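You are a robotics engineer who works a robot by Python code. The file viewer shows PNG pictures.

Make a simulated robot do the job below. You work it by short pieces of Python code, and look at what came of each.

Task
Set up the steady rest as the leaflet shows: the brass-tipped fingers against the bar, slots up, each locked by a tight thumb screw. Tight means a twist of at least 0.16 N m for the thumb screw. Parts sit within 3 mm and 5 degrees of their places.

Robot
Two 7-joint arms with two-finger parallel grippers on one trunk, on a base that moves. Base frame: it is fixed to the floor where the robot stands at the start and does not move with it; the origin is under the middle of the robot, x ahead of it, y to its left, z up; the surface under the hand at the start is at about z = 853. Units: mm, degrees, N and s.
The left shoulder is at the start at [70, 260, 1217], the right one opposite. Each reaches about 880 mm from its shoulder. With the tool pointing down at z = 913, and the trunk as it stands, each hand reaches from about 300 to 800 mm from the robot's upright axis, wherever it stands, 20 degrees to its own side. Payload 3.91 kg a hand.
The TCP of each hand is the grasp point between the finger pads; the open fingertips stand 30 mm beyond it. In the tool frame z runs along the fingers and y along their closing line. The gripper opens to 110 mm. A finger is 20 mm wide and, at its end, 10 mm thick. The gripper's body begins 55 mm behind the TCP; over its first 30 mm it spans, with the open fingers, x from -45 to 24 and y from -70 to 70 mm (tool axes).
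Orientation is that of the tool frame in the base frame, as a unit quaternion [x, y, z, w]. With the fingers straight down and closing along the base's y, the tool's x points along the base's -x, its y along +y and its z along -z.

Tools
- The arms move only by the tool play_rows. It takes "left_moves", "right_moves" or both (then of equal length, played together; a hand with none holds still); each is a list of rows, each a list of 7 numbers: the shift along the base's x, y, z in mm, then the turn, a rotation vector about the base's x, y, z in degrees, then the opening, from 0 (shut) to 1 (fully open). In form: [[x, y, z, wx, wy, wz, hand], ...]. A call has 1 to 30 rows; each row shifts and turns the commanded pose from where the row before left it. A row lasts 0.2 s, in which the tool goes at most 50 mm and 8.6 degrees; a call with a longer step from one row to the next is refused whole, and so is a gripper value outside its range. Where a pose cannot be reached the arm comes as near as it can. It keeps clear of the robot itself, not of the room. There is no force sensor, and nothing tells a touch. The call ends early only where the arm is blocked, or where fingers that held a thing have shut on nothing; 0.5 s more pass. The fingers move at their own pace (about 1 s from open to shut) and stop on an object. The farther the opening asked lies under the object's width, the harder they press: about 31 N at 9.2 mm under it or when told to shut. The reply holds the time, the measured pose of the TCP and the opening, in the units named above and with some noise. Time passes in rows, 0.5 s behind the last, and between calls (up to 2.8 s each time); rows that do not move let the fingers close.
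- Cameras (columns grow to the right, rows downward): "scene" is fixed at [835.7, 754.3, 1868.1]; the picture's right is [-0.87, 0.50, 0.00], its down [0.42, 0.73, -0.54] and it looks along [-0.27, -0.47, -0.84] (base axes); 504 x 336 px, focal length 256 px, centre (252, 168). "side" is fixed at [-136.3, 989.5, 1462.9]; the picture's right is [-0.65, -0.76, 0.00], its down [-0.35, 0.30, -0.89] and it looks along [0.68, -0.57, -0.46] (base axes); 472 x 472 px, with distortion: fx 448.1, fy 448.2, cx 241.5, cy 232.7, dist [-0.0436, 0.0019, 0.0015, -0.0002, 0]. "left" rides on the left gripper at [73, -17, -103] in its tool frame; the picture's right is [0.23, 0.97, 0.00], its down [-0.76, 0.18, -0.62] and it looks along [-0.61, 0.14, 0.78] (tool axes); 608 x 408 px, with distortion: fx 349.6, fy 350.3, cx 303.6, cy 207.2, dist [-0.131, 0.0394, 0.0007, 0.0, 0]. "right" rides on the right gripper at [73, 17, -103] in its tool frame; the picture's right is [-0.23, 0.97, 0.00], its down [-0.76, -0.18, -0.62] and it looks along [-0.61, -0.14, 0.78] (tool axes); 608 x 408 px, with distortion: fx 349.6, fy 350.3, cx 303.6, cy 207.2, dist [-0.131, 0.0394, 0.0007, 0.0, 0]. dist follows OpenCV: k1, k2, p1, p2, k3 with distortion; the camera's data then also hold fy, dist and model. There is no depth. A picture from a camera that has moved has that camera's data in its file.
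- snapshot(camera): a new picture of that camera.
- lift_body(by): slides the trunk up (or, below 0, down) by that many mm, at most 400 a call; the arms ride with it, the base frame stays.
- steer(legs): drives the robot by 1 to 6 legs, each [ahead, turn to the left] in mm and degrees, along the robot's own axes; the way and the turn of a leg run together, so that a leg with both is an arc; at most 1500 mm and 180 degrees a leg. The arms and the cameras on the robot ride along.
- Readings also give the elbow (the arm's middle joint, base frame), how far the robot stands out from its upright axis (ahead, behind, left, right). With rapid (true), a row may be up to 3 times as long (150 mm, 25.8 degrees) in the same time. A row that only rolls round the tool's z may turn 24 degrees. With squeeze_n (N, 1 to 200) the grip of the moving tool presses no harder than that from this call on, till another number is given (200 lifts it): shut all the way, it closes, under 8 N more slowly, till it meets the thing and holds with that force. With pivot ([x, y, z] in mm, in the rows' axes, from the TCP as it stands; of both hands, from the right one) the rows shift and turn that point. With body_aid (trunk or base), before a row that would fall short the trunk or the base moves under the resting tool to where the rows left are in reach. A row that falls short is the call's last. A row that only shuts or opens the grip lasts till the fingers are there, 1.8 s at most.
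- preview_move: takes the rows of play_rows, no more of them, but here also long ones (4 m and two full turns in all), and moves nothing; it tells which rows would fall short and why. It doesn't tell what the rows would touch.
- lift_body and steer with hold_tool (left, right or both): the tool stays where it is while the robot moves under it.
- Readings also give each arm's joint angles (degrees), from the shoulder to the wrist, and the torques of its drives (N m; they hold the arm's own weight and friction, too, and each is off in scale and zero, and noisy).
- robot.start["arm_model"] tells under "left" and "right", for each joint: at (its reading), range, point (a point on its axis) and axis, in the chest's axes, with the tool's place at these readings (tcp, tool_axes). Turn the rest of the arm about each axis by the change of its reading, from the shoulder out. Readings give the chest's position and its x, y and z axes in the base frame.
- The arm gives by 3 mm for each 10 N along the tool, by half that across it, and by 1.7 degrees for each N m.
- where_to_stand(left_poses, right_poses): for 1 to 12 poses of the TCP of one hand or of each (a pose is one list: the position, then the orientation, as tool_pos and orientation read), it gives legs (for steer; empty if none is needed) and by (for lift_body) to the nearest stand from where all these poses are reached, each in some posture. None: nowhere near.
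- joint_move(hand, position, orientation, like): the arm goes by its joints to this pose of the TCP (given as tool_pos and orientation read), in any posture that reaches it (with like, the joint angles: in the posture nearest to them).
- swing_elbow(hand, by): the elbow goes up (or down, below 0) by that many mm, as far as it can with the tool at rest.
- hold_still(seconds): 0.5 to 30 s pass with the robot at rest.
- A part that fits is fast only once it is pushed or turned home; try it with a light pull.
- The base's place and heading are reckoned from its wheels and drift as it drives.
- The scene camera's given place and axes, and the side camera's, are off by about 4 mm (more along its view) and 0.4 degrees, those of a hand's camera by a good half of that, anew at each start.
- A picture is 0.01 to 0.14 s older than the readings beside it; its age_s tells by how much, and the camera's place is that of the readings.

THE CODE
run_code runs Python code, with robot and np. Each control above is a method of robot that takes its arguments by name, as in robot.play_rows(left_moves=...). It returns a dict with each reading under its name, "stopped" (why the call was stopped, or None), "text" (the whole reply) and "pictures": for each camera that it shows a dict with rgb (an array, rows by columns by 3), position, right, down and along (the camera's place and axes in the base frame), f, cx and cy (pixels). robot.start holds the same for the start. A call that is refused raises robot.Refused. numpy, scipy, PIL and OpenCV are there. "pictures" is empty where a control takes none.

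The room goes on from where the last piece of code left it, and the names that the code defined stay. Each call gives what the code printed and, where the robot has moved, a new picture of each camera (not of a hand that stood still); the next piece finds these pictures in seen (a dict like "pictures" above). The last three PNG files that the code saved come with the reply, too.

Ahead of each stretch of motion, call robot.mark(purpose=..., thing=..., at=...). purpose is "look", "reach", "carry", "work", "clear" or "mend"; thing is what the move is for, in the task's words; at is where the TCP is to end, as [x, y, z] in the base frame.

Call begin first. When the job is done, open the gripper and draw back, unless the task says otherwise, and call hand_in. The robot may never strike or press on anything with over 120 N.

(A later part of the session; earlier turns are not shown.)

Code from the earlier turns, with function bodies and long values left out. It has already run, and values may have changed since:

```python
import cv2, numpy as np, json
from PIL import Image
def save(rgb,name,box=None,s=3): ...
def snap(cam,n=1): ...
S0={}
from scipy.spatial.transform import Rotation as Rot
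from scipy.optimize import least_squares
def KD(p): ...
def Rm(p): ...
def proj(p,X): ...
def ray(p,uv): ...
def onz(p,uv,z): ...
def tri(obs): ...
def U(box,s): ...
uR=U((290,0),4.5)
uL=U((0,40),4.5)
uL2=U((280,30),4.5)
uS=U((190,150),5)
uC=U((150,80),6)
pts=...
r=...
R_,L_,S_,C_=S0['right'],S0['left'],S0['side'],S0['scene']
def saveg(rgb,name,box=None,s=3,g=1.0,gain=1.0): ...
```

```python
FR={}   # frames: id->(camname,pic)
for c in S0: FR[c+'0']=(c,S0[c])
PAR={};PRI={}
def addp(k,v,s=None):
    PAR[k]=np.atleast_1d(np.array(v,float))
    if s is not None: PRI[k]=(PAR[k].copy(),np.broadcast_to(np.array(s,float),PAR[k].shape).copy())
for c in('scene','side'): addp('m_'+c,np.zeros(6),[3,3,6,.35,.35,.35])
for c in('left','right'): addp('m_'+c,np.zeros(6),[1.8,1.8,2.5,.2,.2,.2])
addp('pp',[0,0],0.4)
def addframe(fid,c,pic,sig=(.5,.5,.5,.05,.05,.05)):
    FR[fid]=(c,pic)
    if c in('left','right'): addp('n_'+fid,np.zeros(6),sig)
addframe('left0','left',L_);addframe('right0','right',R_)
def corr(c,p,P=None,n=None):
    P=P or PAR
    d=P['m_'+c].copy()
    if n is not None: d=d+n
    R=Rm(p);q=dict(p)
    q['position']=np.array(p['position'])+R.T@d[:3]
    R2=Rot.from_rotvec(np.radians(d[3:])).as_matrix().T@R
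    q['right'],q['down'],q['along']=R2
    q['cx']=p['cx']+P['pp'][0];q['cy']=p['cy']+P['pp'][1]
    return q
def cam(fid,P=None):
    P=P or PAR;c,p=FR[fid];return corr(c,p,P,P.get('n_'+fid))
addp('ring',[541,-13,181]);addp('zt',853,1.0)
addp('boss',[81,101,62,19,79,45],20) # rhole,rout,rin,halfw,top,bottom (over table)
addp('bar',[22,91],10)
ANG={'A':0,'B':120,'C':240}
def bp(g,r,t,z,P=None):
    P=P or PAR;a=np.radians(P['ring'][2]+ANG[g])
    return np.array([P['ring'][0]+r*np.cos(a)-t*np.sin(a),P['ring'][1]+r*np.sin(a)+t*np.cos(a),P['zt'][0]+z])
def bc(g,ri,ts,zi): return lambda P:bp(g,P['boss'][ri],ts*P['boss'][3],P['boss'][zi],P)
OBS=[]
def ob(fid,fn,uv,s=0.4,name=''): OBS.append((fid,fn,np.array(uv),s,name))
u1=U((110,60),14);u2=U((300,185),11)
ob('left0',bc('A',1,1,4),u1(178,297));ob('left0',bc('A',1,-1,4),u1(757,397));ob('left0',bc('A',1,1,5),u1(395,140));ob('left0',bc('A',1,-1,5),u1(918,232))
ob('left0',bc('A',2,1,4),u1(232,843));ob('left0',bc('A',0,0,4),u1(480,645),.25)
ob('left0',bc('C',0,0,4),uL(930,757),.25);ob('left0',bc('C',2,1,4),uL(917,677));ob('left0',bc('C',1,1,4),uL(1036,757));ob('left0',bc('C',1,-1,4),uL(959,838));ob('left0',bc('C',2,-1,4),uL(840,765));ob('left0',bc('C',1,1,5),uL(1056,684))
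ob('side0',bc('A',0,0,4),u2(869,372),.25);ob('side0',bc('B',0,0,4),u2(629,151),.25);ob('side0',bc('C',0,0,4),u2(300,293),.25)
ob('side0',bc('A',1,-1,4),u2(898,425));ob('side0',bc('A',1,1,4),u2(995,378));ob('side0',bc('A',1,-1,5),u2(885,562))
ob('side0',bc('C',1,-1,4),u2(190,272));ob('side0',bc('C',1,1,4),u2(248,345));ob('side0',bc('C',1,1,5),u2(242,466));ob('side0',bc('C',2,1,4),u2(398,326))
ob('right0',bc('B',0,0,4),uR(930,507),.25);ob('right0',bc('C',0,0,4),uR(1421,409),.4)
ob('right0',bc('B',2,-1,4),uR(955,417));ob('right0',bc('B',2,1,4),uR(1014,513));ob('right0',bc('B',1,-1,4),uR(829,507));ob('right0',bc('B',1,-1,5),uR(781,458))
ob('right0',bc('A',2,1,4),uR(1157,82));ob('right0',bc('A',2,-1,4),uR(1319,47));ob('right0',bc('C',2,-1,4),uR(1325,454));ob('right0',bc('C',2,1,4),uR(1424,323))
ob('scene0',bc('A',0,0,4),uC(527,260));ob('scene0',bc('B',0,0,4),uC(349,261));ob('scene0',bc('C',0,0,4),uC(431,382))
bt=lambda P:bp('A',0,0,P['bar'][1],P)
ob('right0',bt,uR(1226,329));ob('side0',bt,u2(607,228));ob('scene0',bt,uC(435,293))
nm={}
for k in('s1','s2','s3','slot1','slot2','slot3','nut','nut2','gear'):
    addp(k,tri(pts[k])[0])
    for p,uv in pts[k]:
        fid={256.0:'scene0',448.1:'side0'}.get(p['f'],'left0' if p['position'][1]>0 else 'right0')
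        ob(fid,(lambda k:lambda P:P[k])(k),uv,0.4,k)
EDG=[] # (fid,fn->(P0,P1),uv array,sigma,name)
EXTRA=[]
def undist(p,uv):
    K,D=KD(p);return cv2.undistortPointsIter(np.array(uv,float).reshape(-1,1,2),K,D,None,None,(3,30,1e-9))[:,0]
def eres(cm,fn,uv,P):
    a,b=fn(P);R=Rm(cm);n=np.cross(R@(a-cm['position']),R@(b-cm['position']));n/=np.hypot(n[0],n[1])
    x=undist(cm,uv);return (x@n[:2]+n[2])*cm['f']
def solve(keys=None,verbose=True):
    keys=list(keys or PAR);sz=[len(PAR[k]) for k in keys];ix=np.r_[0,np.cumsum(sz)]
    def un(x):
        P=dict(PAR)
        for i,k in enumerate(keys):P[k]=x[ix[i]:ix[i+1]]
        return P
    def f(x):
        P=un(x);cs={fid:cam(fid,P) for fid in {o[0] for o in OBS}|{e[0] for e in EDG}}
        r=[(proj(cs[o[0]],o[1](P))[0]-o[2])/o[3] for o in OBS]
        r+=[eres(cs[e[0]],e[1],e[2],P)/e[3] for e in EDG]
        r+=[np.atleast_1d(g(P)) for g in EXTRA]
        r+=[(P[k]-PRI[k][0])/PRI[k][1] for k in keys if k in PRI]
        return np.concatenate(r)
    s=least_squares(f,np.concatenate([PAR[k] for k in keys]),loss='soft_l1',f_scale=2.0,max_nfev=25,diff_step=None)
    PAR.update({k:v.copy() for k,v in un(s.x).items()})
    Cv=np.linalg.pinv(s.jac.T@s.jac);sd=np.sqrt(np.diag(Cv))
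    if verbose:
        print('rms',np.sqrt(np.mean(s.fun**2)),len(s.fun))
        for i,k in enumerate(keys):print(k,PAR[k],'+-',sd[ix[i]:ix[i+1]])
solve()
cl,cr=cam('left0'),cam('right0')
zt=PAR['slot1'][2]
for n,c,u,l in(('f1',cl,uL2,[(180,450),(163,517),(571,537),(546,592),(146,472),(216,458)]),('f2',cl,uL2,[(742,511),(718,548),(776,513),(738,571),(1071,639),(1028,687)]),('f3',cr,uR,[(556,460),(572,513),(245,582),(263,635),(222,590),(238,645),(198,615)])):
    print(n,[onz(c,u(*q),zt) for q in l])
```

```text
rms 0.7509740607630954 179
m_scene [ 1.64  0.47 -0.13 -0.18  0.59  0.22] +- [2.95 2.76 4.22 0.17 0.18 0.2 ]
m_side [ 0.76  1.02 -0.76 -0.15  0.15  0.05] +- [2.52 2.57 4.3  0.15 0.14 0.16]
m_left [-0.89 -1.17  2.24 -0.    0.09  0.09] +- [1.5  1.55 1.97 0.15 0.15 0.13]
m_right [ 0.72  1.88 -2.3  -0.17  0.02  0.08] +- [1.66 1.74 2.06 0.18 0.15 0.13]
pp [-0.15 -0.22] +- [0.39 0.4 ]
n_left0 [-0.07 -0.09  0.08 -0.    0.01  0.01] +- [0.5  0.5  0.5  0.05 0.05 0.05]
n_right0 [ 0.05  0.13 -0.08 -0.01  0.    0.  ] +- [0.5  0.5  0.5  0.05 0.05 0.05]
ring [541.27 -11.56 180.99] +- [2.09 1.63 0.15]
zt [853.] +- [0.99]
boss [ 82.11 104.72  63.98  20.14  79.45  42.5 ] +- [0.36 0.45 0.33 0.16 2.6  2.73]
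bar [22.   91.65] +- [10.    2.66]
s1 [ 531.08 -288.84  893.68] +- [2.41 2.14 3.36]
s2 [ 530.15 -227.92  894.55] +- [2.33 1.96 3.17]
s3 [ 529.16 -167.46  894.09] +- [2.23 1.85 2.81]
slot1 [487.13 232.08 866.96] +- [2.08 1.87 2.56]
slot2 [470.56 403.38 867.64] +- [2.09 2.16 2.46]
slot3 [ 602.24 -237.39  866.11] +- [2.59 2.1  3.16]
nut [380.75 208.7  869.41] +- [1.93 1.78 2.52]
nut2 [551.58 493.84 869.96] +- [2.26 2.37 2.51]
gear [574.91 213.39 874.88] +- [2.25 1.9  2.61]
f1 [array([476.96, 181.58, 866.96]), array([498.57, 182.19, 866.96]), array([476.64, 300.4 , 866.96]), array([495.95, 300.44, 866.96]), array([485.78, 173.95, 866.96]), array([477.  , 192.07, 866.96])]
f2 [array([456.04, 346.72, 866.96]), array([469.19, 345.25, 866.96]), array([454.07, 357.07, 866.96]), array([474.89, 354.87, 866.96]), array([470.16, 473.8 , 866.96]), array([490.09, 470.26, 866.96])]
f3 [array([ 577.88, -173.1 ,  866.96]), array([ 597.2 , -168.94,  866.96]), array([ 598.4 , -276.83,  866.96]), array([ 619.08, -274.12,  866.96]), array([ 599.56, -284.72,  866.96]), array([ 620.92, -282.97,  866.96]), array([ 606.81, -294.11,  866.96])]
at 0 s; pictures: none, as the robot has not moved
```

```python
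cs,cc=cam('side0'),cam('scene0')
print('leaflet bottom',onz(cr,uR(310,815),853),onz(cl,uL(1208,920),853),onz(cl,uL(65,727),853),onz(cs,uS(415,405),853))
print('leaflet top',tri([(cs,np.array([240,134.])),(cc,uC(78,483))]),tri([(cs,np.array([331,113.])),(cc,np.array([125.5,90]))]))
print('post',tri([(cs,uS(210,672)),(cc,uC(925,778))]), 'post shoulder',tri([(cs,uS(211,725)),(cl,uL2(1305,728))]))
print('housing corner',onz(cl,uL2(1062,690),853),onz(cl,uL2(1215,470),853),onz(cl,uL2(1100,745),880),onz(cl,uL2(1270,505),880))
print('leaflet2 bottom',onz(cl,uL2(612,1012),853),onz(cs,uS(110,572),853),'top',tri([(cs,np.array([173.,153])),(cc,uC(288,798))]))
def Rpsi(psi): return Rot.from_euler('z',psi,degrees=True)*Rot.from_quat([0,1,0,0])
def pv(hand,start,wps):
    rows=[];c=np.array(start,float)
    for w in wps:
        w=np.array(w,float);d=w-c;rows.append([*d[:3],0,0,d[3],0.4]);c=w
    rr=[]
    for r in rows:
        n=int(np.ceil(max(abs(r[5])/90,1)));rr+=[[float(x/n) for x in r[:6]]+[r[6]]]*n
    o=robot.preview_move(**{hand+'_moves':rr});print(o['text']);return o
o=pv('left',[363,135.5,1169,0],[[487,273,960,90.7],[487,273,885,90.7],[487,273,960,90.7],[327,-15,940,181],[418,-13,940,181]])
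print(o.keys())
o=pv('right',[433.5,-299.5,1233,0],[[593,-198,960,101],[593,-198,885,101],[593,-198,985,101],[651,-195,985,301],[651,-195,940,301],[605,-117,940,301]])
o=pv('right',[433.5,-299.5,1233,0],[[593,-198,960,101],[593,-198,885,101],[593,-198,985,101],[651,-195,985,-59],[651,-195,940,-59],[605,-117,940,-59]])
o=pv('left',[363,135.5,1169,0],[[487,273,960,-89],[487,273,885,-89],[487,273,960,-89],[327,-15,940,1],[418,-13,940,1]])
o=pv('right',[433.5,-299.5,1233,0],[[593,-198,960,-79],[593,-198,885,-79]])
```

```text
leaflet bottom [ 705.37 -268.34  853.  ] [703.89 153.12 853.  ] [ 708.69 -270.06  853.  ] [705.03 150.51 853.  ]
leaflet top (array([ 845.25,  158.79, 1116.51]), array([-0.16,  0.11, -0.  , -0.24])) (array([ 857.4 , -268.26, 1115.37]), array([-0.05,  0.04,  0.01, -0.08]))
post (array([454.03, 514.01, 949.56]), array([-0.7 ,  0.36, -0.18, -1.48])) post shoulder (array([453.  , 513.12, 924.79]), array([-0.12, -0.14, -0.01, -0.12]))
housing corner [495.1  495.27 853.  ] [409.89 496.15 853.  ] [497.74 496.94 880.  ] [407.38 496.17 880.  ]
leaflet2 bottom [671.89 406.99 853.  ] [670.72 403.3  853.  ] top (array([ 819.67,  404.12, 1115.72]), array([ 0.1 , -0.06,  0.01,  0.14]))
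every row is in reach
dict_keys(['stopped', 'text', 'every row is in reach', 'pictures'])
right hand would fall short: row 2, 3, 4, 5, 6, 7, 8, 9 (row 2: joint 2, 5 at its end (1 is at the shoulder); short by 166.0 mm and 50.0 degrees; another posture of the arm reaches the last pose; with body_aid the robot looks for a place from which the rows are in reach)
right hand would fall short: row 2, 3, 4, 5, 6, 7, 8 (row 2: joint 2, 5 at its end (1 is at the shoulder); short by 166.0 mm and 50.0 degrees; another posture of the arm reaches the last pose; with body_aid the robot looks for a place from which the rows are in reach)
left hand would fall short: row 1, 2, 3, 4 (row 1: joint 7 at its end (1 is at the shoulder); short by 245.0 mm and 78.0 degrees; another posture of the arm reaches the last pose; with body_aid the robot looks for a place from which the rows are in reach)
right hand would fall short: row 1, 2 (row 1: joint 5, 7 at its end (1 is at the shoulder); short by 274.0 mm and 65.0 degrees; another posture of the arm reaches the last pose; with body_aid the robot looks for a place from which the rows are in reach)
at 0 s; pictures: scene, side
```

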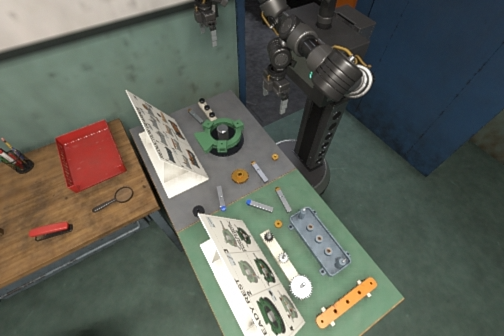

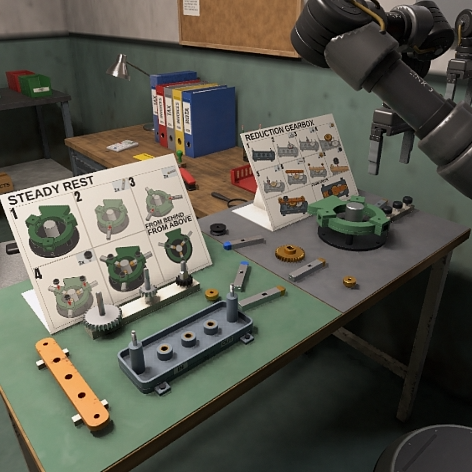

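```python
AM=robot.start['arm_model']
def fk(h,q,chest=(0,0,1217),full=False):
    m=AM[h];R=np.eye(3);t=np.zeros(3);ps=[];ax=[]
    for i in range(7):
        a=np.array(m['axis'][i]);a=a/np.linalg.norm(a);p=np.array(m['point'][i])
        ps.append(R@p+t+chest);ax.append(R@a)
        Ri=Rot.from_rotvec(a*np.radians(q[i]-m['at'][i])).as_matrix()
        t=R@(p-Ri@p)+t;R=R@Ri
    T=R@np.array(m['tcp'])+t+chest;Rt=R@np.array(m['tool_axes']).T
    return (T,Rt,np.array(ps),np.array(ax)) if full else (T,Rt)
def ik(h,pos,psi,q0,chest=(0,0,1217),w=1.0):
    rg=np.array(AM[h]['range']);Rt=Rpsi(psi)
    def f(q):
        T,R=fk(h,q,chest);u=(q-rg.mean(1))/(np.ptp(rg,axis=1)/2)
        return np.r_[T-pos,5*np.degrees((Rot.from_matrix(R)*Rt.inv()).as_rotvec()),w*u[:6]**4]
    s=least_squares(f,np.clip(q0,rg[:,0]+.1,rg[:,1]-.1),bounds=(rg[:,0],rg[:,1]),max_nfev=150)
    return s.x,np.linalg.norm(s.fun[:6])
rng=np.random.default_rng(0)
for cz in(1217,1120,1020):
    print('chest',cz)
    for pos,psi in(([593,-198,885],101),([651,-195,940],301),([605,-117,940],301),([531,-289,910],250),([459,-13,970],150),([581,60,970],150)):
        for q0 in(AM['right']['at'],[90,30,-60,100,-60,30,0],[90,30,60,100,60,30,0]):
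            q,e=ik('right',np.array(pos),psi,q0,(0,0,cz));print(pos,psi,q.round(0),round(e,1),fk('right',q,(0,0,cz),True)[2][3].round(0))
```

```text
chest 1217
[593, -198, 885] 101 [-66. 147.  43. 105. -41.   8.  59.] 111.0 [ 379. -448. 1330.]
[593, -198, 885] 101 [  96.   18. -119.   79.  -65.   11.   51.] 0.0 [ 437. -352. 1243.]
[593, -198, 885] 101 [107. -23. 147.  82.  42.  22. 108.] 5.0 [ 417. -128. 1297.]
[651, -195, 940] 301 [-66. 147.  55.  78. -64.  30. 172.] 201.7 [ 380. -445. 1336.]
[651, -195, 940] 301 [ 101.   10. -124.   61.  -67.   24. -159.] 0.0 [ 443. -304. 1272.]
[651, -195, 940] 301 [104. -22. 132.  63.  62.  27. -74.] 0.0 [ 424. -139. 1282.]
[605, -117, 940] 301 [-66. 147.  58.  84. -65.  30. 172.] 247.6 [ 379. -444. 1337.]
[605, -117, 940] 301 [ 103.    7. -121.   74.  -65.   20. -143.] 0.0 [ 443. -278. 1285.]
[605, -117, 940] 301 [ 95. -23. 118.  36.  84.  25. -43.] 46.1 [ 429. -137. 1232.]
[531, -289, 910] 250 [-66. 147.  33.  54. -84.  63. 172.] 296.4 [ 379. -452. 1326.]
[531, -289, 910] 250 [ 102.   35. -120.   99.  -66.    6.  -97.] 0.0 [ 391. -455. 1269.]
[531, -289, 910] 250 [111. -21. 139. 102.  47.  12. -57.] 0.0 [ 414. -144. 1326.]
[459, -13, 970] 150 [-66. 147.  66. 127. -51.   7.  34.] 164.0 [ 379. -442. 1341.]
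[459, -13, 970] 150 [ 110.   -1. -115.  103.  -61.   14.   43.] 0.0 [ 429. -229. 1335.]
[459, -13, 970] 150 [ 90. -23. 147.  18.  84.  54. 128.] 150.5 [ 425. -128. 1192.]
[581, 60, 970] 150 [-66. 147.  64. 116. -44.   8.  25.] 245.4 [ 379. -443. 1340.]
[581, 60, 970] 150 [ 105.  -18. -123.   54.  -66.   33.   16.] 0.0 [ 414. -116. 1289.]
[581, 60, 970] 150 [ 88. -23. 147.   2.  84.  55. 137.] 37.5 [ 424. -128. 1179.]
chest 1120
[593, -198, 885] 101 [-66. 147.  58. 102. -58.  14.  58.] 75.0 [ 379. -444. 1240.]
[593, -198, 885] 101 [ 109.   18. -123.   84.  -65.   21.   54.] 0.0 [ 422. -352. 1227.]
[593, -198, 885] 101 [119. -23. 147.  86.  48.  29. 109.] 7.6 [ 394. -128. 1268.]
[651, -195, 940] 301 [-66. 147.  67.  73. -78.  29. 172.] 165.4 [ 379. -442. 1245.]
[651, -195, 940] 301 [ 113.    9. -129.   63.  -68.   35. -157.] 0.0 [ 426. -296. 1247.]
[651, -195, 940] 301 [115. -20. 136.  64.  66.  36. -73.] 0.0 [ 408. -148. 1250.]
[605, -117, 940] 301 [-66. 147.  71.  79. -79.  31. 172.] 216.0 [ 378. -442. 1247.]
[605, -117, 940] 301 [ 115.    6. -124.   76.  -65.   31. -142.] 0.0 [ 421. -273. 1263.]
[605, -117, 940] 301 [118. -23. 147.  65.  64.  42. -68.] 33.2 [ 396. -128. 1263.]
[531, -289, 910] 250 [-66. 147.  35.  50. -84.  64. 172.] 264.3 [ 379. -451. 1230.]
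[531, -289, 910] 250 [ 117.   34. -124.  103.  -67.   17.  -94.] 0.0 [ 371. -451. 1251.]
[531, -289, 910] 250 [124. -21. 139. 105.  49.  22. -58.] 0.0 [ 381. -143. 1302.]
[459, -13, 970] 150 [-66. 147.  81. 125. -63.  16.  38.] 146.1 [ 377. -440. 1252.]
[459, -13, 970] 150 [ 123.    1. -113.  104.  -60.   27.   43.] 0.0 [ 394. -236. 1317.]
[459, -13, 970] 150 [119. -23. 147.  62.  84.  43.  99.] 159.4 [ 392. -128. 1270.]
[581, 60, 970] 150 [-66. 147.  76. 114. -53.  13.  27.] 227.9 [ 378. -441. 1249.]
[581, 60, 970] 150 [ 117.  -19. -127.   56.  -63.   46.   18.] 0.0 [ 389. -112. 1263.]
[581, 60, 970] 150 [ 99. -23. 147.   9.  84.  49. 133.] 73.9 [ 424. -128. 1150.]
chest 1020
[593, -198, 885] 101 [-66. 147.  75.  97. -77.  18.  54.] 62.5 [ 378. -441. 1149.]
[593, -198, 885] 101 [ 122.   16. -127.   84.  -67.   33.   54.] 0.0 [ 395. -340. 1200.]
[593, -198, 885] 101 [130. -23. 147.  86.  53.  38. 112.] 0.8 [ 360. -128. 1226.]
[651, -195, 940] 301 [-66. 147.  78.  70. -84.  26. 172.] 149.2 [ 377. -441. 1150.]
[651, -195, 940] 301 [ 123.    4. -138.   58.  -69.   51. -162.] 0.0 [ 400. -266. 1207.]
[651, -195, 940] 301 [123. -15. 144.  57.  71.  50. -66.] 0.0 [ 393. -181. 1203.]
[605, -117, 940] 301 [-66. 147.  80.  76. -84.  29. 172.] 200.3 [ 377. -441. 1151.]
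[605, -117, 940] 301 [ 126.    3. -129.   72.  -66.   45. -145.] 0.0 [ 388. -253. 1228.]
[605, -117, 940] 301 [128. -23. 147.  64.  73.  48. -60.] 15.0 [ 367. -128. 1216.]
[531, -289, 910] 250 [-62. 147.  35.  49. -84.  66. 172.] 259.3 [ 370. -451. 1151.]
[531, -289, 910] 250 [ 130.   31. -128.  101.  -69.   30.  -96.] 0.0 [ 338. -435. 1223.]
[531, -289, 910] 250 [135. -21. 138. 103.  54.  35. -55.] 0.0 [ 341. -145. 1260.]
[459, -13, 970] 150 [-59. 147.  89. 123. -68.  26.  40.] 145.4 [ 356. -440. 1192.]
[459, -13, 970] 150 [ 135.    1. -113.   99.  -61.   42.   39.] 0.0 [ 344. -237. 1281.]
[459, -13, 970] 150 [137. -23. 147.  79.  84.  44.  89.] 149.8 [ 330. -128. 1263.]
[581, 60, 970] 150 [-66. 147.  88. 111. -63.  18.  27.] 227.0 [ 376. -440. 1155.]
[581, 60, 970] 150 [ 130.  -23. -139.   54.  -53.   66.   22.] 0.0 [ 348.  -96. 1220.]
[581, 60, 970] 150 [113. -23. 147.  23.  84.  44. 125.] 104.0 [ 406. -128. 1138.]
at 0 s; pictures: none, as the robot has not moved
```

```python
qa=np.array(AM['right']['at'])
qb,e=ik('right',np.array([570,-215,1040]),101,[90,30,-60,100,-60,30,0]);print(qb,e)
for s in np.linspace(0,1,11):
    T,R,ps,ax=fk('right',qa+(qb-qa)*s,full=True);print(round(s,1),T.round(0),'elbow',ps[3].round(0),'wrist',ps[5].round(0),R[:,2])
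saveg(C_['rgb'],'a.png',None,2.6,0.7)
saveg(R_['rgb'],'b.png',None,2.2,0.5)
saveg(S_['rgb'],'c.png',None,2.4,0.7)
```

```text
[ 118.12   21.34 -124.15   92.02  -65.96   25.26   57.16] 0.001956860931088498
0.0 [ 433. -300. 1233.] elbow [ 224. -449. 1508.] wrist [ 433. -300. 1423.] [ 0.  0. -1.]
0.1 [ 421. -410. 1248.] elbow [ 144. -521. 1483.] wrist [ 396. -433. 1435.] [ 0.13  0.12 -0.98]
0.2 [ 398. -489. 1221.] elbow [  85. -579. 1423.] wrist [ 352. -540. 1398.] [ 0.24  0.27 -0.93]
0.3 [ 388. -524. 1160.] elbow [  61. -619. 1342.] wrist [ 331. -605. 1322.] [ 0.3   0.43 -0.85]
0.4 [ 403. -508. 1091.] elbow [  77. -637. 1259.] wrist [ 347. -619. 1234.] [ 0.29  0.59 -0.76]
0.5 [ 436. -449. 1035.] elbow [ 129. -634. 1195.] wrist [ 395. -584. 1162.] [ 0.22  0.71 -0.67]
0.6 [ 472. -366. 1003.] elbow [ 205. -611. 1163.] wrist [ 456. -512. 1124.] [ 0.08  0.77 -0.64]
0.7 [ 497. -283.  991.] elbow [ 286. -569. 1170.] wrist [ 510. -421. 1121.] [-0.07  0.73 -0.68]
0.8 [ 515. -222.  991.] elbow [ 353. -513. 1215.] wrist [ 545. -332. 1143.] [-0.16  0.58 -0.8 ]
0.9 [ 536. -198. 1002.] elbow [ 393. -446. 1288.] wrist [ 563. -260. 1180.] [-0.14  0.33 -0.93]
1.0 [ 570. -215. 1040.] elbow [ 397. -374. 1372.] wrist [ 570. -215. 1230.] [ 0.  0. -1.]
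at 0 s; pictures: a.png, b.png, c.png
```

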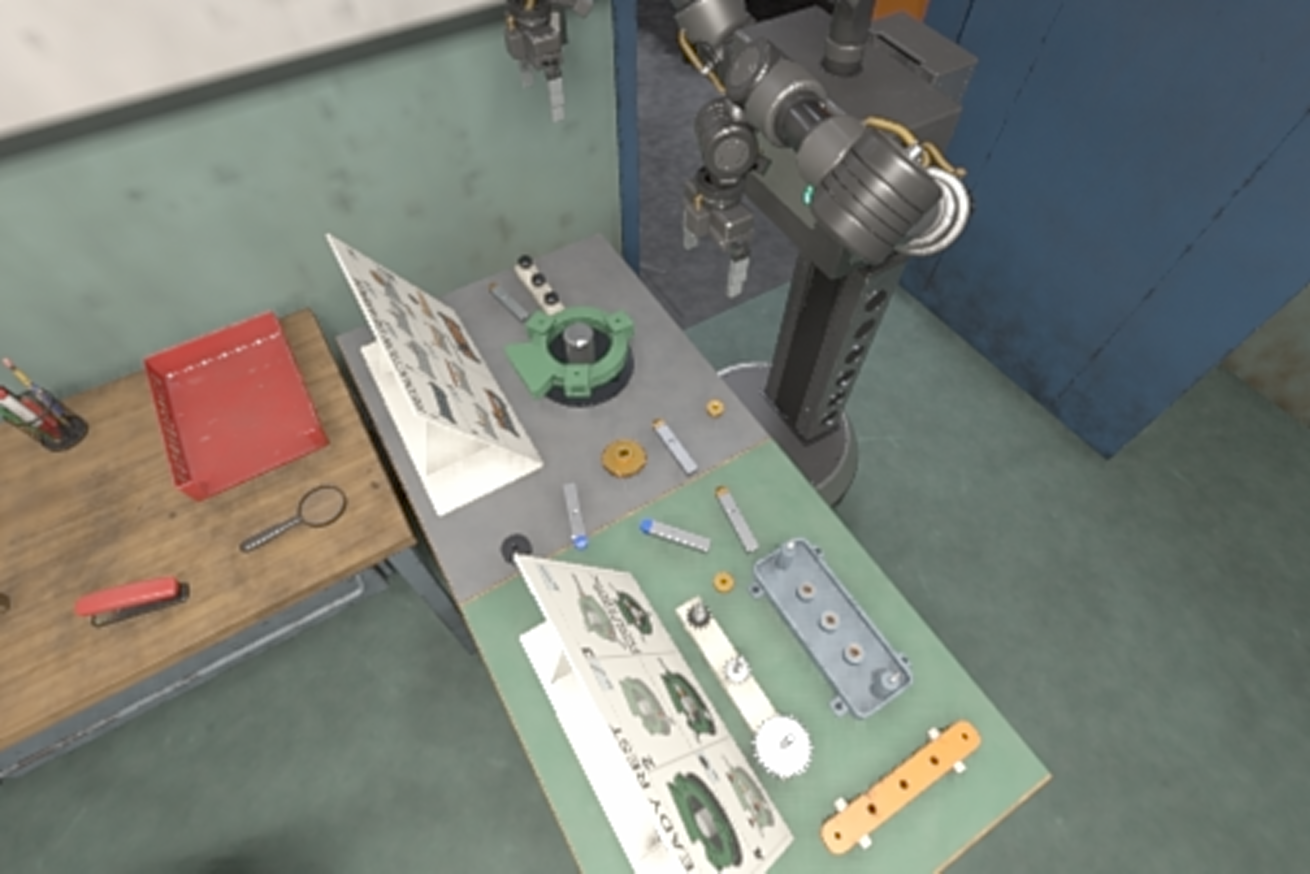

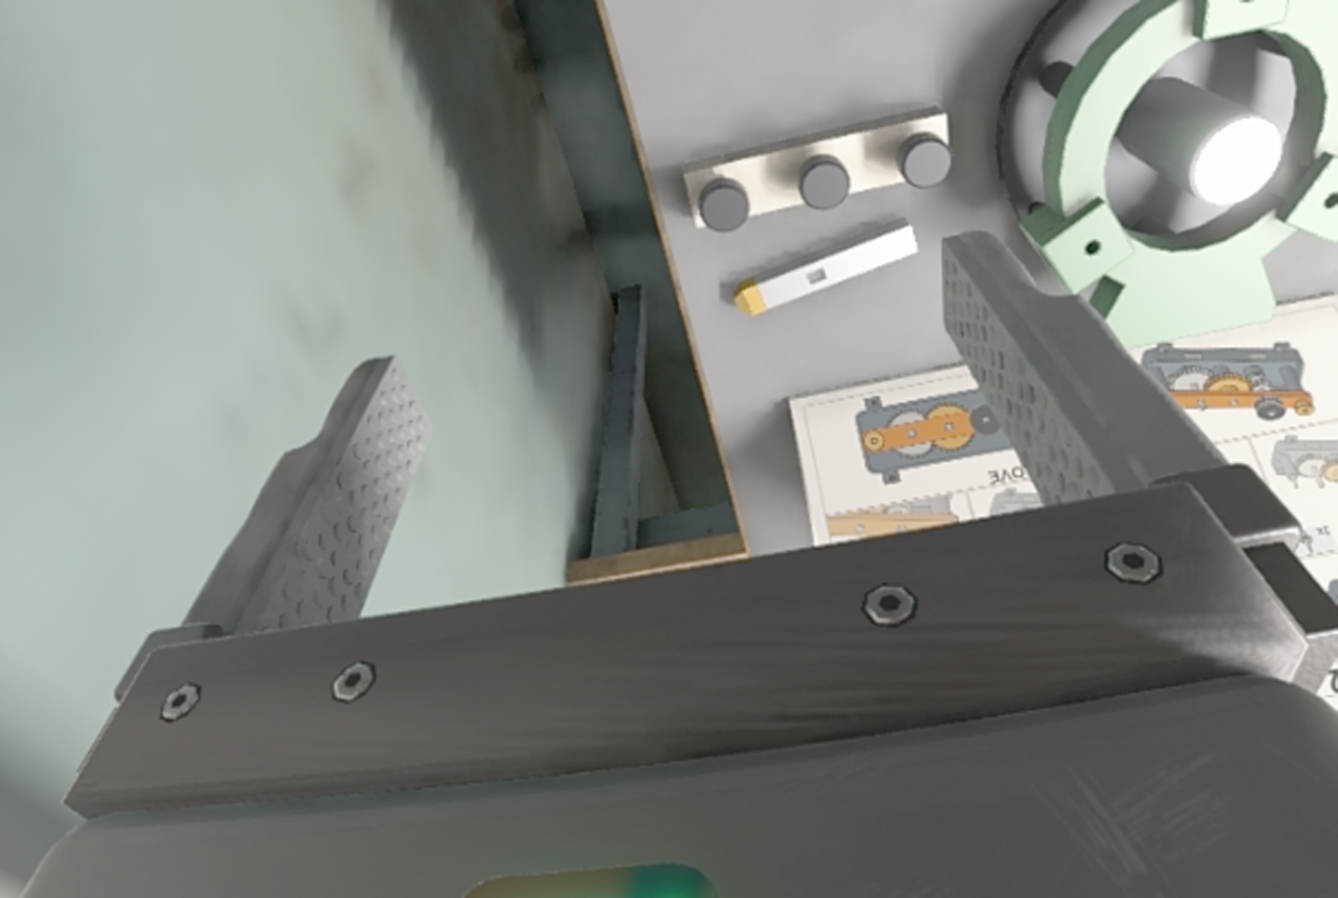

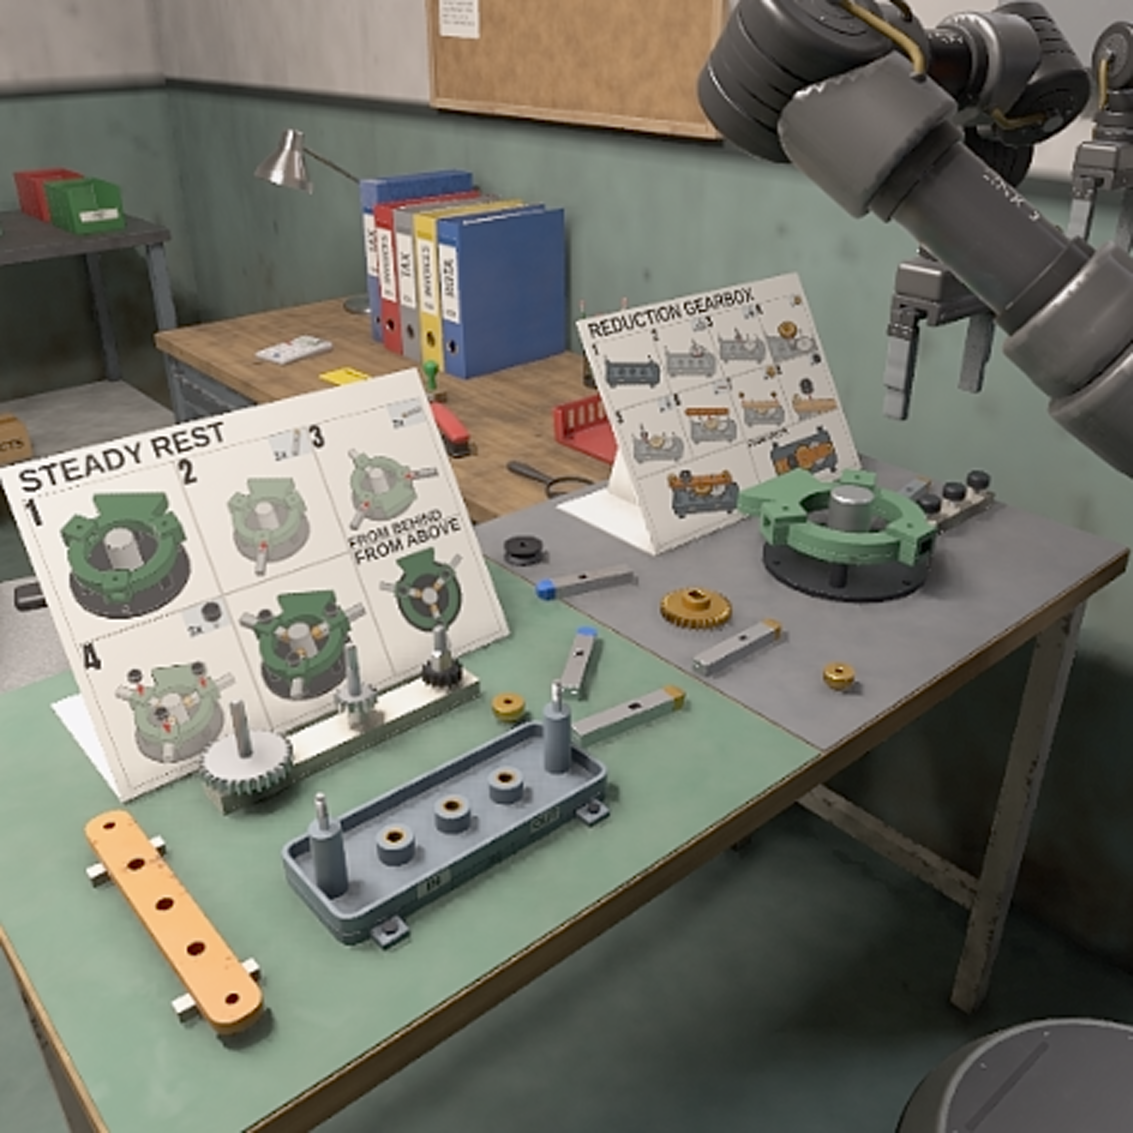

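```python
a=U((0,0),2.2);b=U((0,0),2.6);c_=U((0,0),2.4)
for q in((515,10),(545,105),(580,210),(605,280)):print('floor line',onz(cr,a(*q),0))
for q in((690,327),(790,282)):print('door sill',onz(cc,b(*q),0))
def ony(p,uv,y):
    d=ray(p,uv);o=np.array(p['position']);return o+d*(y-o[1])/d[1]
for y in(-550,-600,-650):
    print(y,'rail',ony(cc,b(0,140),y),ony(cc,b(480,12),y),ony(cs,c_(1050,178),y),ony(cs,c_(170,78),y),'doorframe',ony(cc,b(612,10),y),ony(cc,b(637,10),y),ony(cc,b(640,265),y))
```

```text
floor line [ 472.56 -556.09    0.  ]
floor line [ 625.17 -555.73    0.  ]
floor line [ 815.78 -552.13    0.  ]
floor line [ 959.38 -546.38    0.  ]
door sill [-131.15 -617.66    0.  ]
door sill [-593.16 -619.54   -0.  ]
-550 rail [1225.65 -550.   1246.75] [ 441.92 -550.   1248.04] [ 639.11 -550.   1249.39] [3888.93 -550.   1250.78] doorframe [ 167.97 -550.   1188.76] [ 109.68 -550.   1175.42] [ 113.65 -550.    474.48]
-600 rail [1240.63 -600.   1222.96] [ 426.88 -600.   1224.29] [ 664.34 -600.   1242.48] [4019.69 -600.   1243.91] doorframe [ 142.44 -600.   1162.75] [  81.92 -600.   1148.89] [  86.04 -600.    421.12]
-650 rail [1255.61 -650.   1199.17] [ 411.84 -650.   1200.55] [ 689.57 -650.   1235.56] [4150.45 -650.   1237.04] doorframe [ 116.91 -650.   1136.73] [  54.16 -650.   1122.37] [  58.43 -650.    367.75]
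at 0 s; pictures: none, as the robot has not moved
```

```python
for cz in(950,880,820,760):
    print('chest',cz)
    for pos,psi in(([593,-198,885],101),([651,-195,940],301),([605,-117,940],301),([531,-289,910],250),([531,-167,910],250),([459,-13,970],150),([582,-82,970],150),([581,60,970],150)):
        q,e=ik('right',np.array(pos),psi,AM['right']['at'][:6]+[157-psi],(0,0,cz));print(' R',pos,psi,q.round(0),round(e,1),fk('right',q,(0,0,cz),True)[2][3].round(0))
    for pos,psi in(([487,273,885],91),([476,445,885],82),([327,-15,940],181),([418,-13,940],181),([645,175,940],61),([601,96,940],61)):
        q,e=ik('left',np.array(pos),psi,AM['left']['at'][:6]+[-158+psi],(0,0,cz));print(' L',pos,psi,q.round(0),round(e,1),fk('left',q,(0,0,cz),True)[2][3].round(0))
```

```text
chest 950
 R [593, -198, 885] 101 [-62. 147.  81.  94. -84.  22.  52.] 69.6 [ 368. -441. 1100.]
 R [651, -195, 940] 301 [ -60.  147.   82.   86.  -84.   22. -156.] 111.1 [ 362. -440. 1112.]
 R [605, -117, 940] 301 [ -61.  147.   87.   98.  -81.   23. -141.] 128.0 [ 362. -440. 1112.]
 R [531, -289, 910] 250 [ -48.  147.   63.   96.  -84.   33. -104.] 8.1 [ 328. -443. 1160.]
 R [531, -167, 910] 250 [-58. 147.  83. 105. -84.  27. -86.] 64.1 [ 355. -440. 1124.]
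 R [459, -13, 970] 150 [-50. 147.  88. 119. -67.  34.  40.] 150.2 [ 326. -440. 1164.]
 R [582, -82, 970] 150 [-57. 147.  87. 102. -78.  27.  16.] 144.4 [ 350. -440. 1132.]
 R [581, 60, 970] 150 [-59. 147.  88. 109. -62.  24.  29.] 234.1 [ 356. -440. 1123.]
 L [487, 273, 885] 91 [ 139.   32. -127.  110.  -69.   35. -108.] 0.0 [ 305.  439. 1188.]
 L [476, 445, 885] 82 [ 146.   47. -142.  101.  -78.   33. -147.] 0.0 [ 243.  523. 1163.]
 L [327, -15, 940] 181 [142.   2. -95. 115. -59.  45.  35.] 0.0 [ 304.  240. 1248.]
 L [418, -13, 940] 181 [ 141.   -1. -108.  100.  -61.   47.   16.] 0.0 [ 315.  224. 1238.]
 L [645, 175, 940] 61 [ 127.   -4. -147.   47.  -76.   66. -169.] 0.2 [ 385.  215. 1156.]
 L [601, 96, 940] 61 [ 133.   -4. -136.   64.  -66.   59. -146.] 0.0 [ 359.  210. 1191.]
chest 880
 R [593, -198, 885] 101 [-54. 147.  78.  93. -84.  28.  50.] 84.9 [ 344. -441. 1071.]
 R [651, -195, 940] 301 [ -53.  147.   80.   85.  -84.   27. -156.] 130.0 [ 340. -441. 1077.]
 R [605, -117, 940] 301 [ -54.  147.   86.   95.  -82.   29. -142.] 143.6 [ 341. -440. 1076.]
 R [531, -289, 910] 250 [ -40.  147.   60.   94.  -84.   40. -107.] 31.3 [ 294. -444. 1126.]
 R [531, -167, 910] 250 [-49. 147.  81. 103. -84.  34. -88.] 78.9 [ 326. -440. 1094.]
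 R [459, -13, 970] 150 [-42. 147.  87. 115. -66.  42.  40.] 159.7 [ 295. -440. 1127.]
 R [582, -82, 970] 150 [-50. 147.  86.  99. -78.  33.  15.] 160.2 [ 326. -440. 1094.]
 R [581, 60, 970] 150 [-52. 147.  87. 107. -62.  30.  31.] 244.8 [ 333. -440. 1087.]
 L [487, 273, 885] 91 [ 147.   28. -131.  103.  -71.   45. -115.] 0.0 [ 275.  415. 1160.]
 L [476, 445, 885] 82 [ 153.   40. -147.   94.  -81.   43. -154.] 0.0 [ 230.  489. 1137.]
 L [327, -15, 940] 181 [151.   2. -96. 106. -62.  56.  27.] 0.0 [ 259.  244. 1209.]
 L [418, -13, 940] 181 [ 150.   -3. -111.   91.  -62.   59.    8.] 0.0 [ 271.  213. 1199.]
 L [645, 175, 940] 61 [ 133.   -4. -147.   47.  -79.   68. -172.] 25.5 [ 362.  217. 1119.]
 L [601, 96, 940] 61 [ 138.  -11. -147.   53.  -71.   75. -158.] 5.2 [ 337.  171. 1135.]
chest 820
 R [593, -198, 885] 101 [-48. 147.  76.  91. -84.  33.  49.] 102.3 [ 321. -441. 1040.]
 R [651, -195, 940] 301 [ -47.  147.   78.   83.  -84.   31. -157.] 150.0 [ 320. -441. 1042.]
 R [605, -117, 940] 301 [ -48.  147.   86.   93.  -83.   33. -144.] 160.7 [ 321. -440. 1041.]
 R [531, -289, 910] 250 [ -33.  147.   58.   92.  -84.   44. -109.] 55.8 [ 265. -444. 1089.]
 R [531, -167, 910] 250 [-43. 147.  79. 100. -84.  39. -90.] 96.2 [ 300. -441. 1062.]
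 R [459, -13, 970] 150 [-36. 147.  86. 111. -66.  47.  39.] 172.3 [ 269. -440. 1088.]
 R [582, -82, 970] 150 [-44. 147.  85.  96. -79.  37.  14.] 177.7 [ 305. -440. 1057.]
 R [581, 60, 970] 150 [-46. 147.  86. 104. -61.  35.  32.] 257.2 [ 312. -440. 1050.]
 L [487, 273, 885] 91 [ 154.   22. -137.   95.  -73.   55. -123.] 0.0 [ 249.  381. 1132.]
 L [476, 445, 885] 82 [ 157.   36. -147.   89.  -84.   47. -158.] 19.3 [ 217.  470. 1100.]
 L [327, -15, 940] 181 [ 159.    0. -102.   96.  -64.   67.   16.] 0.0 [ 211.  233. 1171.]
 L [418, -13, 940] 181 [ 158.   -7. -120.   81.  -62.   72.   -1.] 0.0 [ 226.  187. 1158.]
 L [645, 175, 940] 61 [ 139.   -3. -147.   48.  -79.   70. -172.] 51.0 [ 339.  221. 1085.]
 L [601, 96, 940] 61 [ 143.  -10. -147.   54.  -68.   77. -155.] 30.7 [ 311.  180. 1102.]
chest 760
 R [593, -198, 885] 101 [-42. 147.  75.  89. -84.  37.  48.] 123.4 [ 298. -441. 1003.]
 R [651, -195, 940] 301 [ -42.  147.   77.   81.  -84.   34. -158.] 173.1 [ 300. -441. 1002.]
 R [605, -117, 940] 301 [ -43.  147.   85.   90.  -83.   36. -145.] 181.4 [ 301. -440. 1002.]
 R [531, -289, 910] 250 [ -28.  147.   56.   90.  -84.   47. -111.] 83.9 [ 239. -444. 1046.]
 R [531, -167, 910] 250 [-37. 147.  77.  97. -84.  43. -92.] 117.9 [ 275. -441. 1024.]
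 R [459, -13, 970] 150 [-31. 147.  85. 107. -65.  51.  38.] 189.1 [ 244. -440. 1045.]
 R [582, -82, 970] 150 [-39. 147.  84.  94. -78.  40.  13.] 198.6 [ 284. -440. 1016.]
 R [581, 60, 970] 150 [-41. 147.  85. 101. -59.  39.  32.] 272.6 [ 292. -440. 1010.]
 L [487, 273, 885] 91 [ 158.   13. -147.   84.  -76.   67. -136.] 0.0 [ 231.  328. 1097.]
 L [476, 445, 885] 82 [ 161.   34. -147.   87.  -84.   49. -158.] 49.8 [ 199.  456. 1059.]
 L [327, -15, 940] 181 [ 170.   -5. -115.   85.  -62.   82.    4.] 0.0 [ 150.  201. 1126.]
 L [418, -13, 940] 181 [ 166.  -12. -135.   73.  -44.   88.    3.] 0.0 [ 180.  159. 1109.]
 L [645, 175, 940] 61 [ 143.   -3. -147.   49.  -77.   71. -171.] 79.2 [ 315.  225. 1048.]
 L [601, 96, 940] 61 [ 149.   -8. -147.   55.  -64.   79. -152.] 58.7 [ 286.  189. 1064.]
at 0 s; pictures: none, as the robot has not moved
```

```python
import time
def rod(a,t):
    K=np.array([[0,-a[2],a[1]],[a[2],0,-a[0]],[-a[1],a[0],0]]);return np.eye(3)+np.sin(t)*K+(1-np.cos(t))*K@K
AX={h:np.array(AM[h]['axis'])/np.linalg.norm(AM[h]['axis'],axis=1)[:,None] for h in AM};PT={h:np.array(AM[h]['point']) for h in AM}
def fk(h,q,chest=(0,0,1217),full=False):
    m=AM[h];R=np.eye(3);t=np.zeros(3);ps=[];ax=[]
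    for i in range(7):
        a=AX[h][i];p=PT[h][i]
        ps.append(R@p+t+chest);ax.append(R@a)
        Ri=rod(a,np.radians(q[i]-m['at'][i]));t=R@(p-Ri@p)+t;R=R@Ri
    T=R@np.array(m['tcp'])+t+chest;Rt=R@np.array(m['tool_axes']).T
    return (T,Rt,np.array(ps),np.array(ax)) if full else (T,Rt)
def ik5(h,pos,q0,cz):
    rg=np.array(AM[h]['range'])[:6]
    def f(q):
        T,R=fk(h,np.r_[q,0],(0,0,cz));u=(q-rg.mean(1))/(np.ptp(rg,axis=1)/2)
        return np.r_[T-pos,300*R[:2,2],u**8]
    s=least_squares(f,np.clip(q0[:6],rg[:,0]+.1,rg[:,1]-.1),bounds=(rg[:,0],rg[:,1]),max_nfev=80)
    return s.x,np.linalg.norm(s.fun[:5]),np.minimum(s.x-rg[:,0],rg[:,1]-s.x).min()
W=[[593,-198,885],[593,-198,985],[651,-195,940],[605,-117,940],[531,-289,910],[531,-289,1000],[531,-167,910],[459,-13,970],[582,-82,970],[581,60,970],[581,60,1010]]
t0=time.time()
for hd in(15,25,32,40):
    Rz=rod([0,0,1],np.radians(hd))
    for cz in(1217,1120,1040):
        out=[];ey=0
        for p in W:
            q,e,m=ik5('right',Rz.T@p,np.array(AM['right']['at']),cz);out.append(round(m) if e<1 else -round(e))
            ey=min(ey,(Rz@fk('right',np.r_[q,0],(0,0,cz),True)[2][3])[1])
        print(hd,cz,out,'elbow y',round(ey),round(time.time()-t0))
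Q=lambda psi:[float(x) for x in Rpsi(psi).as_quat()]
print(robot.where_to_stand(right_poses=[p+Q(150) for p in W])['text'])
print(robot.where_to_stand(left_poses=[p+Q(150) for p in W])['text'])
```

```text
15 1217 [-10, 5, -7, -32, 10, 17, 0, -76, -38, -138, -129] elbow y -452 0
15 1120 [5, 6, 1, -7, 17, 15, 5, -57, -21, -122, -121] elbow y -453 1
15 1040 [6, 2, 0, -13, 16, 10, 6, -58, -31, -124, -129] elbow y -454 1
25 1217 [6, 16, 9, 5, 21, 18, 9, -19, 5, -65, -56] elbow y -454 1
25 1120 [16, 15, 13, 9, 18, 19, 16, 0, 6, -49, -50] elbow y -454 2
25 1040 [16, 11, 10, 7, 19, 14, 15, 0, 4, -55, -63] elbow y -450 2
32 1217 [14, 24, 18, 13, 18, 14, 15, 2, 12, -15, -4] elbow y -450 3
32 1120 [24, 20, 20, 16, 14, 15, 10, 6, 14, 0, -3] elbow y -448 3
32 1040 [21, 14, 15, 13, 15, 13, 11, 6, 10, -10, -20] elbow y -445 4
40 1217 [25, 20, 31, 23, 15, 11, 10, 0, 19, 6, 7] elbow y -444 4
40 1120 [20, 20, 24, 22, 11, 13, 5, -3, 18, 8, 7] elbow y -441 5
40 1040 [20, 15, 18, 18, 12, 10, 6, 3, 15, 5, 3] elbow y -439 5
legs: [[75.0, 0.0]]
by: 0.0
legs: [[0.0, -45.0], [106.1, 0.0], [0.0, 30.0]]
by: 0.0
at 0 s; pictures: scene, side
```

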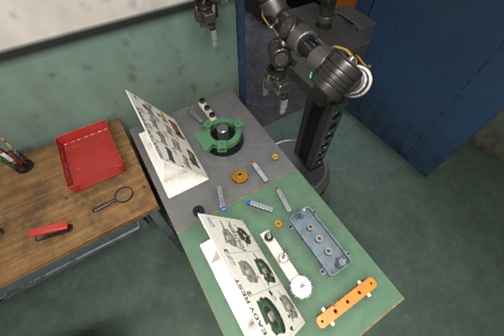

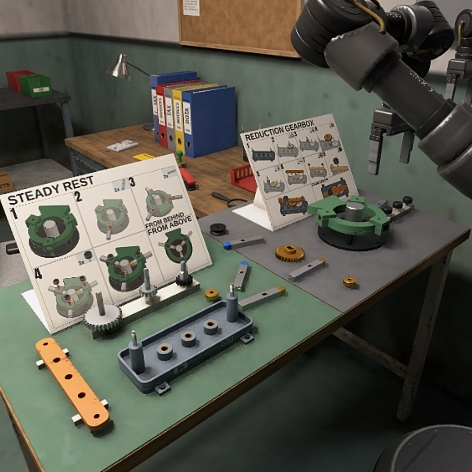

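```python
W2=[[593,-198,885],[651,-195,940],[531,-289,910],[531,-289,1000],[531,-167,910],[531,-167,1000],[459,-13,965],[459,-13,1010],[581,60,965],[581,60,1010]]
res=[]
for hd in(30,35,40,45):
  for d in(-60,-30,0,40):
    th=np.radians(hd);o=np.array([d*np.sin(th)/th,d*(1-np.cos(th))/th,0]);Rz=rod([0,0,1],th)
    for cz in(1280,1217,1150):
        out=[]
        for p in W2:
            q,e,m=ik5('right',Rz.T@(p-o),np.array(AM['right']['at']),cz);out.append(round(m) if e<1 else -round(e))
        res.append((min(out),hd,d,cz,out))
for r_ in sorted(res,reverse=True)[:14]:print(r_)
Rz=rod([0,0,1],np.radians(40))
for p in W2: print(p,ik5('right',Rz.T@p,np.array(AM['right']['at']),1217))
```

```text
(6, 45, -60, 1217, [33, 32, 23, 20, 18, 14, 7, 6, 8, 10])
(6, 45, -60, 1150, [30, 27, 20, 20, 15, 15, 6, 7, 10, 10])
(4, 40, -30, 1217, [25, 28, 20, 16, 15, 11, 6, 4, 4, 6])
(4, 40, -30, 1150, [27, 26, 17, 17, 12, 12, 4, 5, 6, 6])
(4, 40, -60, 1150, [29, 24, 22, 22, 18, 18, 10, 11, 5, 4])
(3, 40, -60, 1217, [20, 23, 25, 21, 21, 17, 10, 11, 3, 4])
(2, 45, -30, 1280, [21, 29, 24, 17, 18, 11, 6, 2, 4, 9])
(2, 45, -60, 1280, [14, 21, 28, 22, 20, 17, 7, 8, 2, 7])
(2, 35, 0, 1150, [23, 24, 13, 13, 9, 9, 3, 3, 2, 2])
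(0, 45, -30, 1217, [28, 33, 19, 15, 13, 9, 1, 0, 10, 11])
(0, 45, -30, 1150, [24, 28, 16, 15, 9, 9, 0, 1, 12, 11])
(0, 40, 0, 1280, [11, 21, 20, 14, 13, 8, 2, 1, 0, 5])
(0, 40, -30, 1280, [8, 16, 25, 18, 12, 14, 3, 7, 0, 4])
(0, 35, 0, 1217, [18, 23, 17, 13, 13, 8, 4, 3, 0, 2])
[593, -198, 885] (array([-35.43, 110.09,  -0.71, 119.22, -49.36,  -2.48]), np.float64(0.000411892736886534), np.float64(24.77532053059629))
[651, -195, 940] (array([-31.  , 116.06,  -0.25, 109.86, -51.3 ,  10.26]), np.float64(0.0001557387960814154), np.float64(30.94476350049578))
[531, -289, 910] (array([ 18.34, 110.68, -54.86, 128.61, -50.44,  -4.48]), np.float64(0.0007255977391124519), np.float64(15.38975026958866))
[531, -289, 1000] (array([ 22.17, 121.59, -46.29, 132.6 , -55.8 ,   8.5 ]), np.float64(0.002107516166793926), np.float64(11.404012408492804))
[531, -167, 910] (array([-34.51, 116.09,  -1.04, 134.15, -47.51,  -8.26]), np.float64(0.0029001196044272743), np.float64(9.845252544872864))
[531, -167, 1000] (array([-13.62, 124.9 ,  -9.37, 138.37, -48.75,   5.68]), np.float64(0.008061487436738886), np.float64(5.625120720412781))
[459, -13, 965] (array([-50.82, 143.47,  30.87, 144.  , -46.3 ,  -4.78]), np.float64(0.1568751677606765), np.float64(2.842170943040401e-14))
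[459, -13, 1010] (array([-39.09, 147.  ,  24.83, 144.  , -40.42,   4.1 ]), np.float64(4.615018750054899), np.float64(2.842170943040401e-14))
[581, 60, 965] (array([-59.49, 141.52,  41.73, 113.62, -55.53,  11.01]), np.float64(0.009682403152218123), np.float64(5.4796102228124255))
[581, 60, 1010] (array([-55.38, 139.94,  46.19, 114.2 , -61.65,  15.76]), np.float64(0.0066532561942513535), np.float64(7.0553950143562645))
at 0 s; pictures: none, as the robot has not moved
```

```python
CMD={'left':np.array([362.8,135.2,1168.8,0,1.0]),'right':np.array([433.5,-299.5,1233,0,1.0])}
LOG=[]
def path(start,wps,v=40,w=8.0,blend=30,ramp=2.5,vend=None):
    pts=[np.array(start,float)]+[np.array(p,float) for p in wps]
    L=lambda a,b:max(np.linalg.norm((b-a)[:3])/v,abs((b-a)[3])/w,1e-9)
    dense=[pts[0]]
    for i in range(1,len(pts)-1):
        a,b,c=pts[i-1:i+2];bl=blend[i-1] if np.ndim(blend) else blend
        p0=b+(a-b)*min(.5,bl/v/L(a,b));p1=b+(c-b)*min(.5,bl/v/L(b,c))
        dense+=[(1-t)**2*p0+2*t*(1-t)*b+t*t*p1 for t in np.linspace(0,1,12)]
    dense.append(pts[-1]);dense=np.array(dense)
    s=np.r_[0,np.cumsum([L(a,b) for a,b in zip(dense[:-1],dense[1:])])]
    n=1
    while True:
        k=np.arange(n)+.5;pr=np.minimum(1,np.minimum(k,n-k)/ramp+.1)
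        if pr.sum()>=s[-1]:break
        n+=1
    u=np.cumsum(pr)/pr.sum()*s[-1]
    return np.array([np.interp(u,s,dense[:,j]) for j in range(5)]).T
def torows(start,P):
    D=np.diff(np.vstack([start,P]),axis=0)
    return [[float(d[0]),float(d[1]),float(d[2]),0.,0.,float(d[3]),float(np.clip(p[4],0,1))] for d,p in zip(D,P)]
def report(h,r):
    R=Rot.from_quat(r[h+'_orientation'])*Rpsi(CMD[h][3]).inv()
    print(h,'t',r['clock'],'stop',r['stopped'],'cmd',CMD[h],'err',np.array(r[h+'_tool_pos'])-CMD[h][:3],np.degrees(R.as_rotvec()),'open',r[h+'_opening'])
    print('  q',r[h+'_joint angles'],'tau',r[h+'_joint torques'],'elbow',r[h+'_elbow'])
def play(h,P,**kw):
    P=np.atleast_2d(np.array(P,float));assert len(P)<=30,len(P)
    r=robot.play_rows(**{h+'_moves':torows(CMD[h],P)},**kw);CMD[h]=P[-1].copy()
    LOG.append((h,CMD[h].copy(),r));report(h,r)
    if r['stopped']:print(r['text'])
    return r
def go(h,wps,kw={},**k): return play(h,path(CMD[h],wps,**k),**kw)
robot.mark(purpose='reach',thing='first brass-tipped finger',at=[486.6,273.4,885])
r=go('left',[[486.6,273.4,945,90.7,0.5]])
print(r['text'])
p1,_=snap('left',6);print(p1['position']-CMD['left'][:3])
saveg(p1['rgb'],'a.png',(150,0,500,260),4)
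```

```text
left t 3.4 stop None cmd [486.6 273.4 945.   90.7   0.5] err [-1.   1.8  0.7] [-0.16 -0.    0.27] open 55.9
  q [107.1, 37.3, -118.8, 112.8, -67.9, 5.5, -105.9] tau [21.05, -1.2, 6.54, -0.93, 0.05, 0.04, -0.06] elbow [378.4, 468.2, 1297.5]
clock: 3.4
left_tool_pos: [485.6, 275.2, 945.7]
left_orientation: [0.713, -0.701, 0.001, 0.001]
left_opening: 55.9
left_joint angles: [107.1, 37.3, -118.8, 112.8, -67.9, 5.5, -105.9]
left_joint torques: [21.05, -1.2, 6.54, -0.93, 0.05, 0.04, -0.06]
left_elbow: [378.4, 468.2, 1297.5]
right_tool_pos: [433.7, -298.1, 1232.9]
right_orientation: [0.0, 1.0, 0.0, 0.0]
right_opening: 110.0
right_joint angles: [-24.3, 146.7, 46.2, 113.5, -70.0, 46.8, 157.5]
right_joint torques: [10.28, 4.97, 4.51, -4.3, -0.12, -0.02, 0.07]
right_elbow: [227.1, -448.8, 1504.9]
left joints allow a turn about the tool's z of: [70.0, -280.0]
trunk travel left (down, up): [-727.0, 213.0]
robot x, y, heading: [-1.0, 0.9, -0.1]
stands out: [542.0, 284.0, 546.0, 529.0]
chest position: [0.7, 0.4, 1217.0]
chest axes: [[1.0, 0.0, 0.0], [0.0, 1.0, -0.0004], [0.0, 0.0004, 1.0]]
[ 16.1 -70.7 105.1]
at 3 s; pictures: scene, left, side, a.png
```

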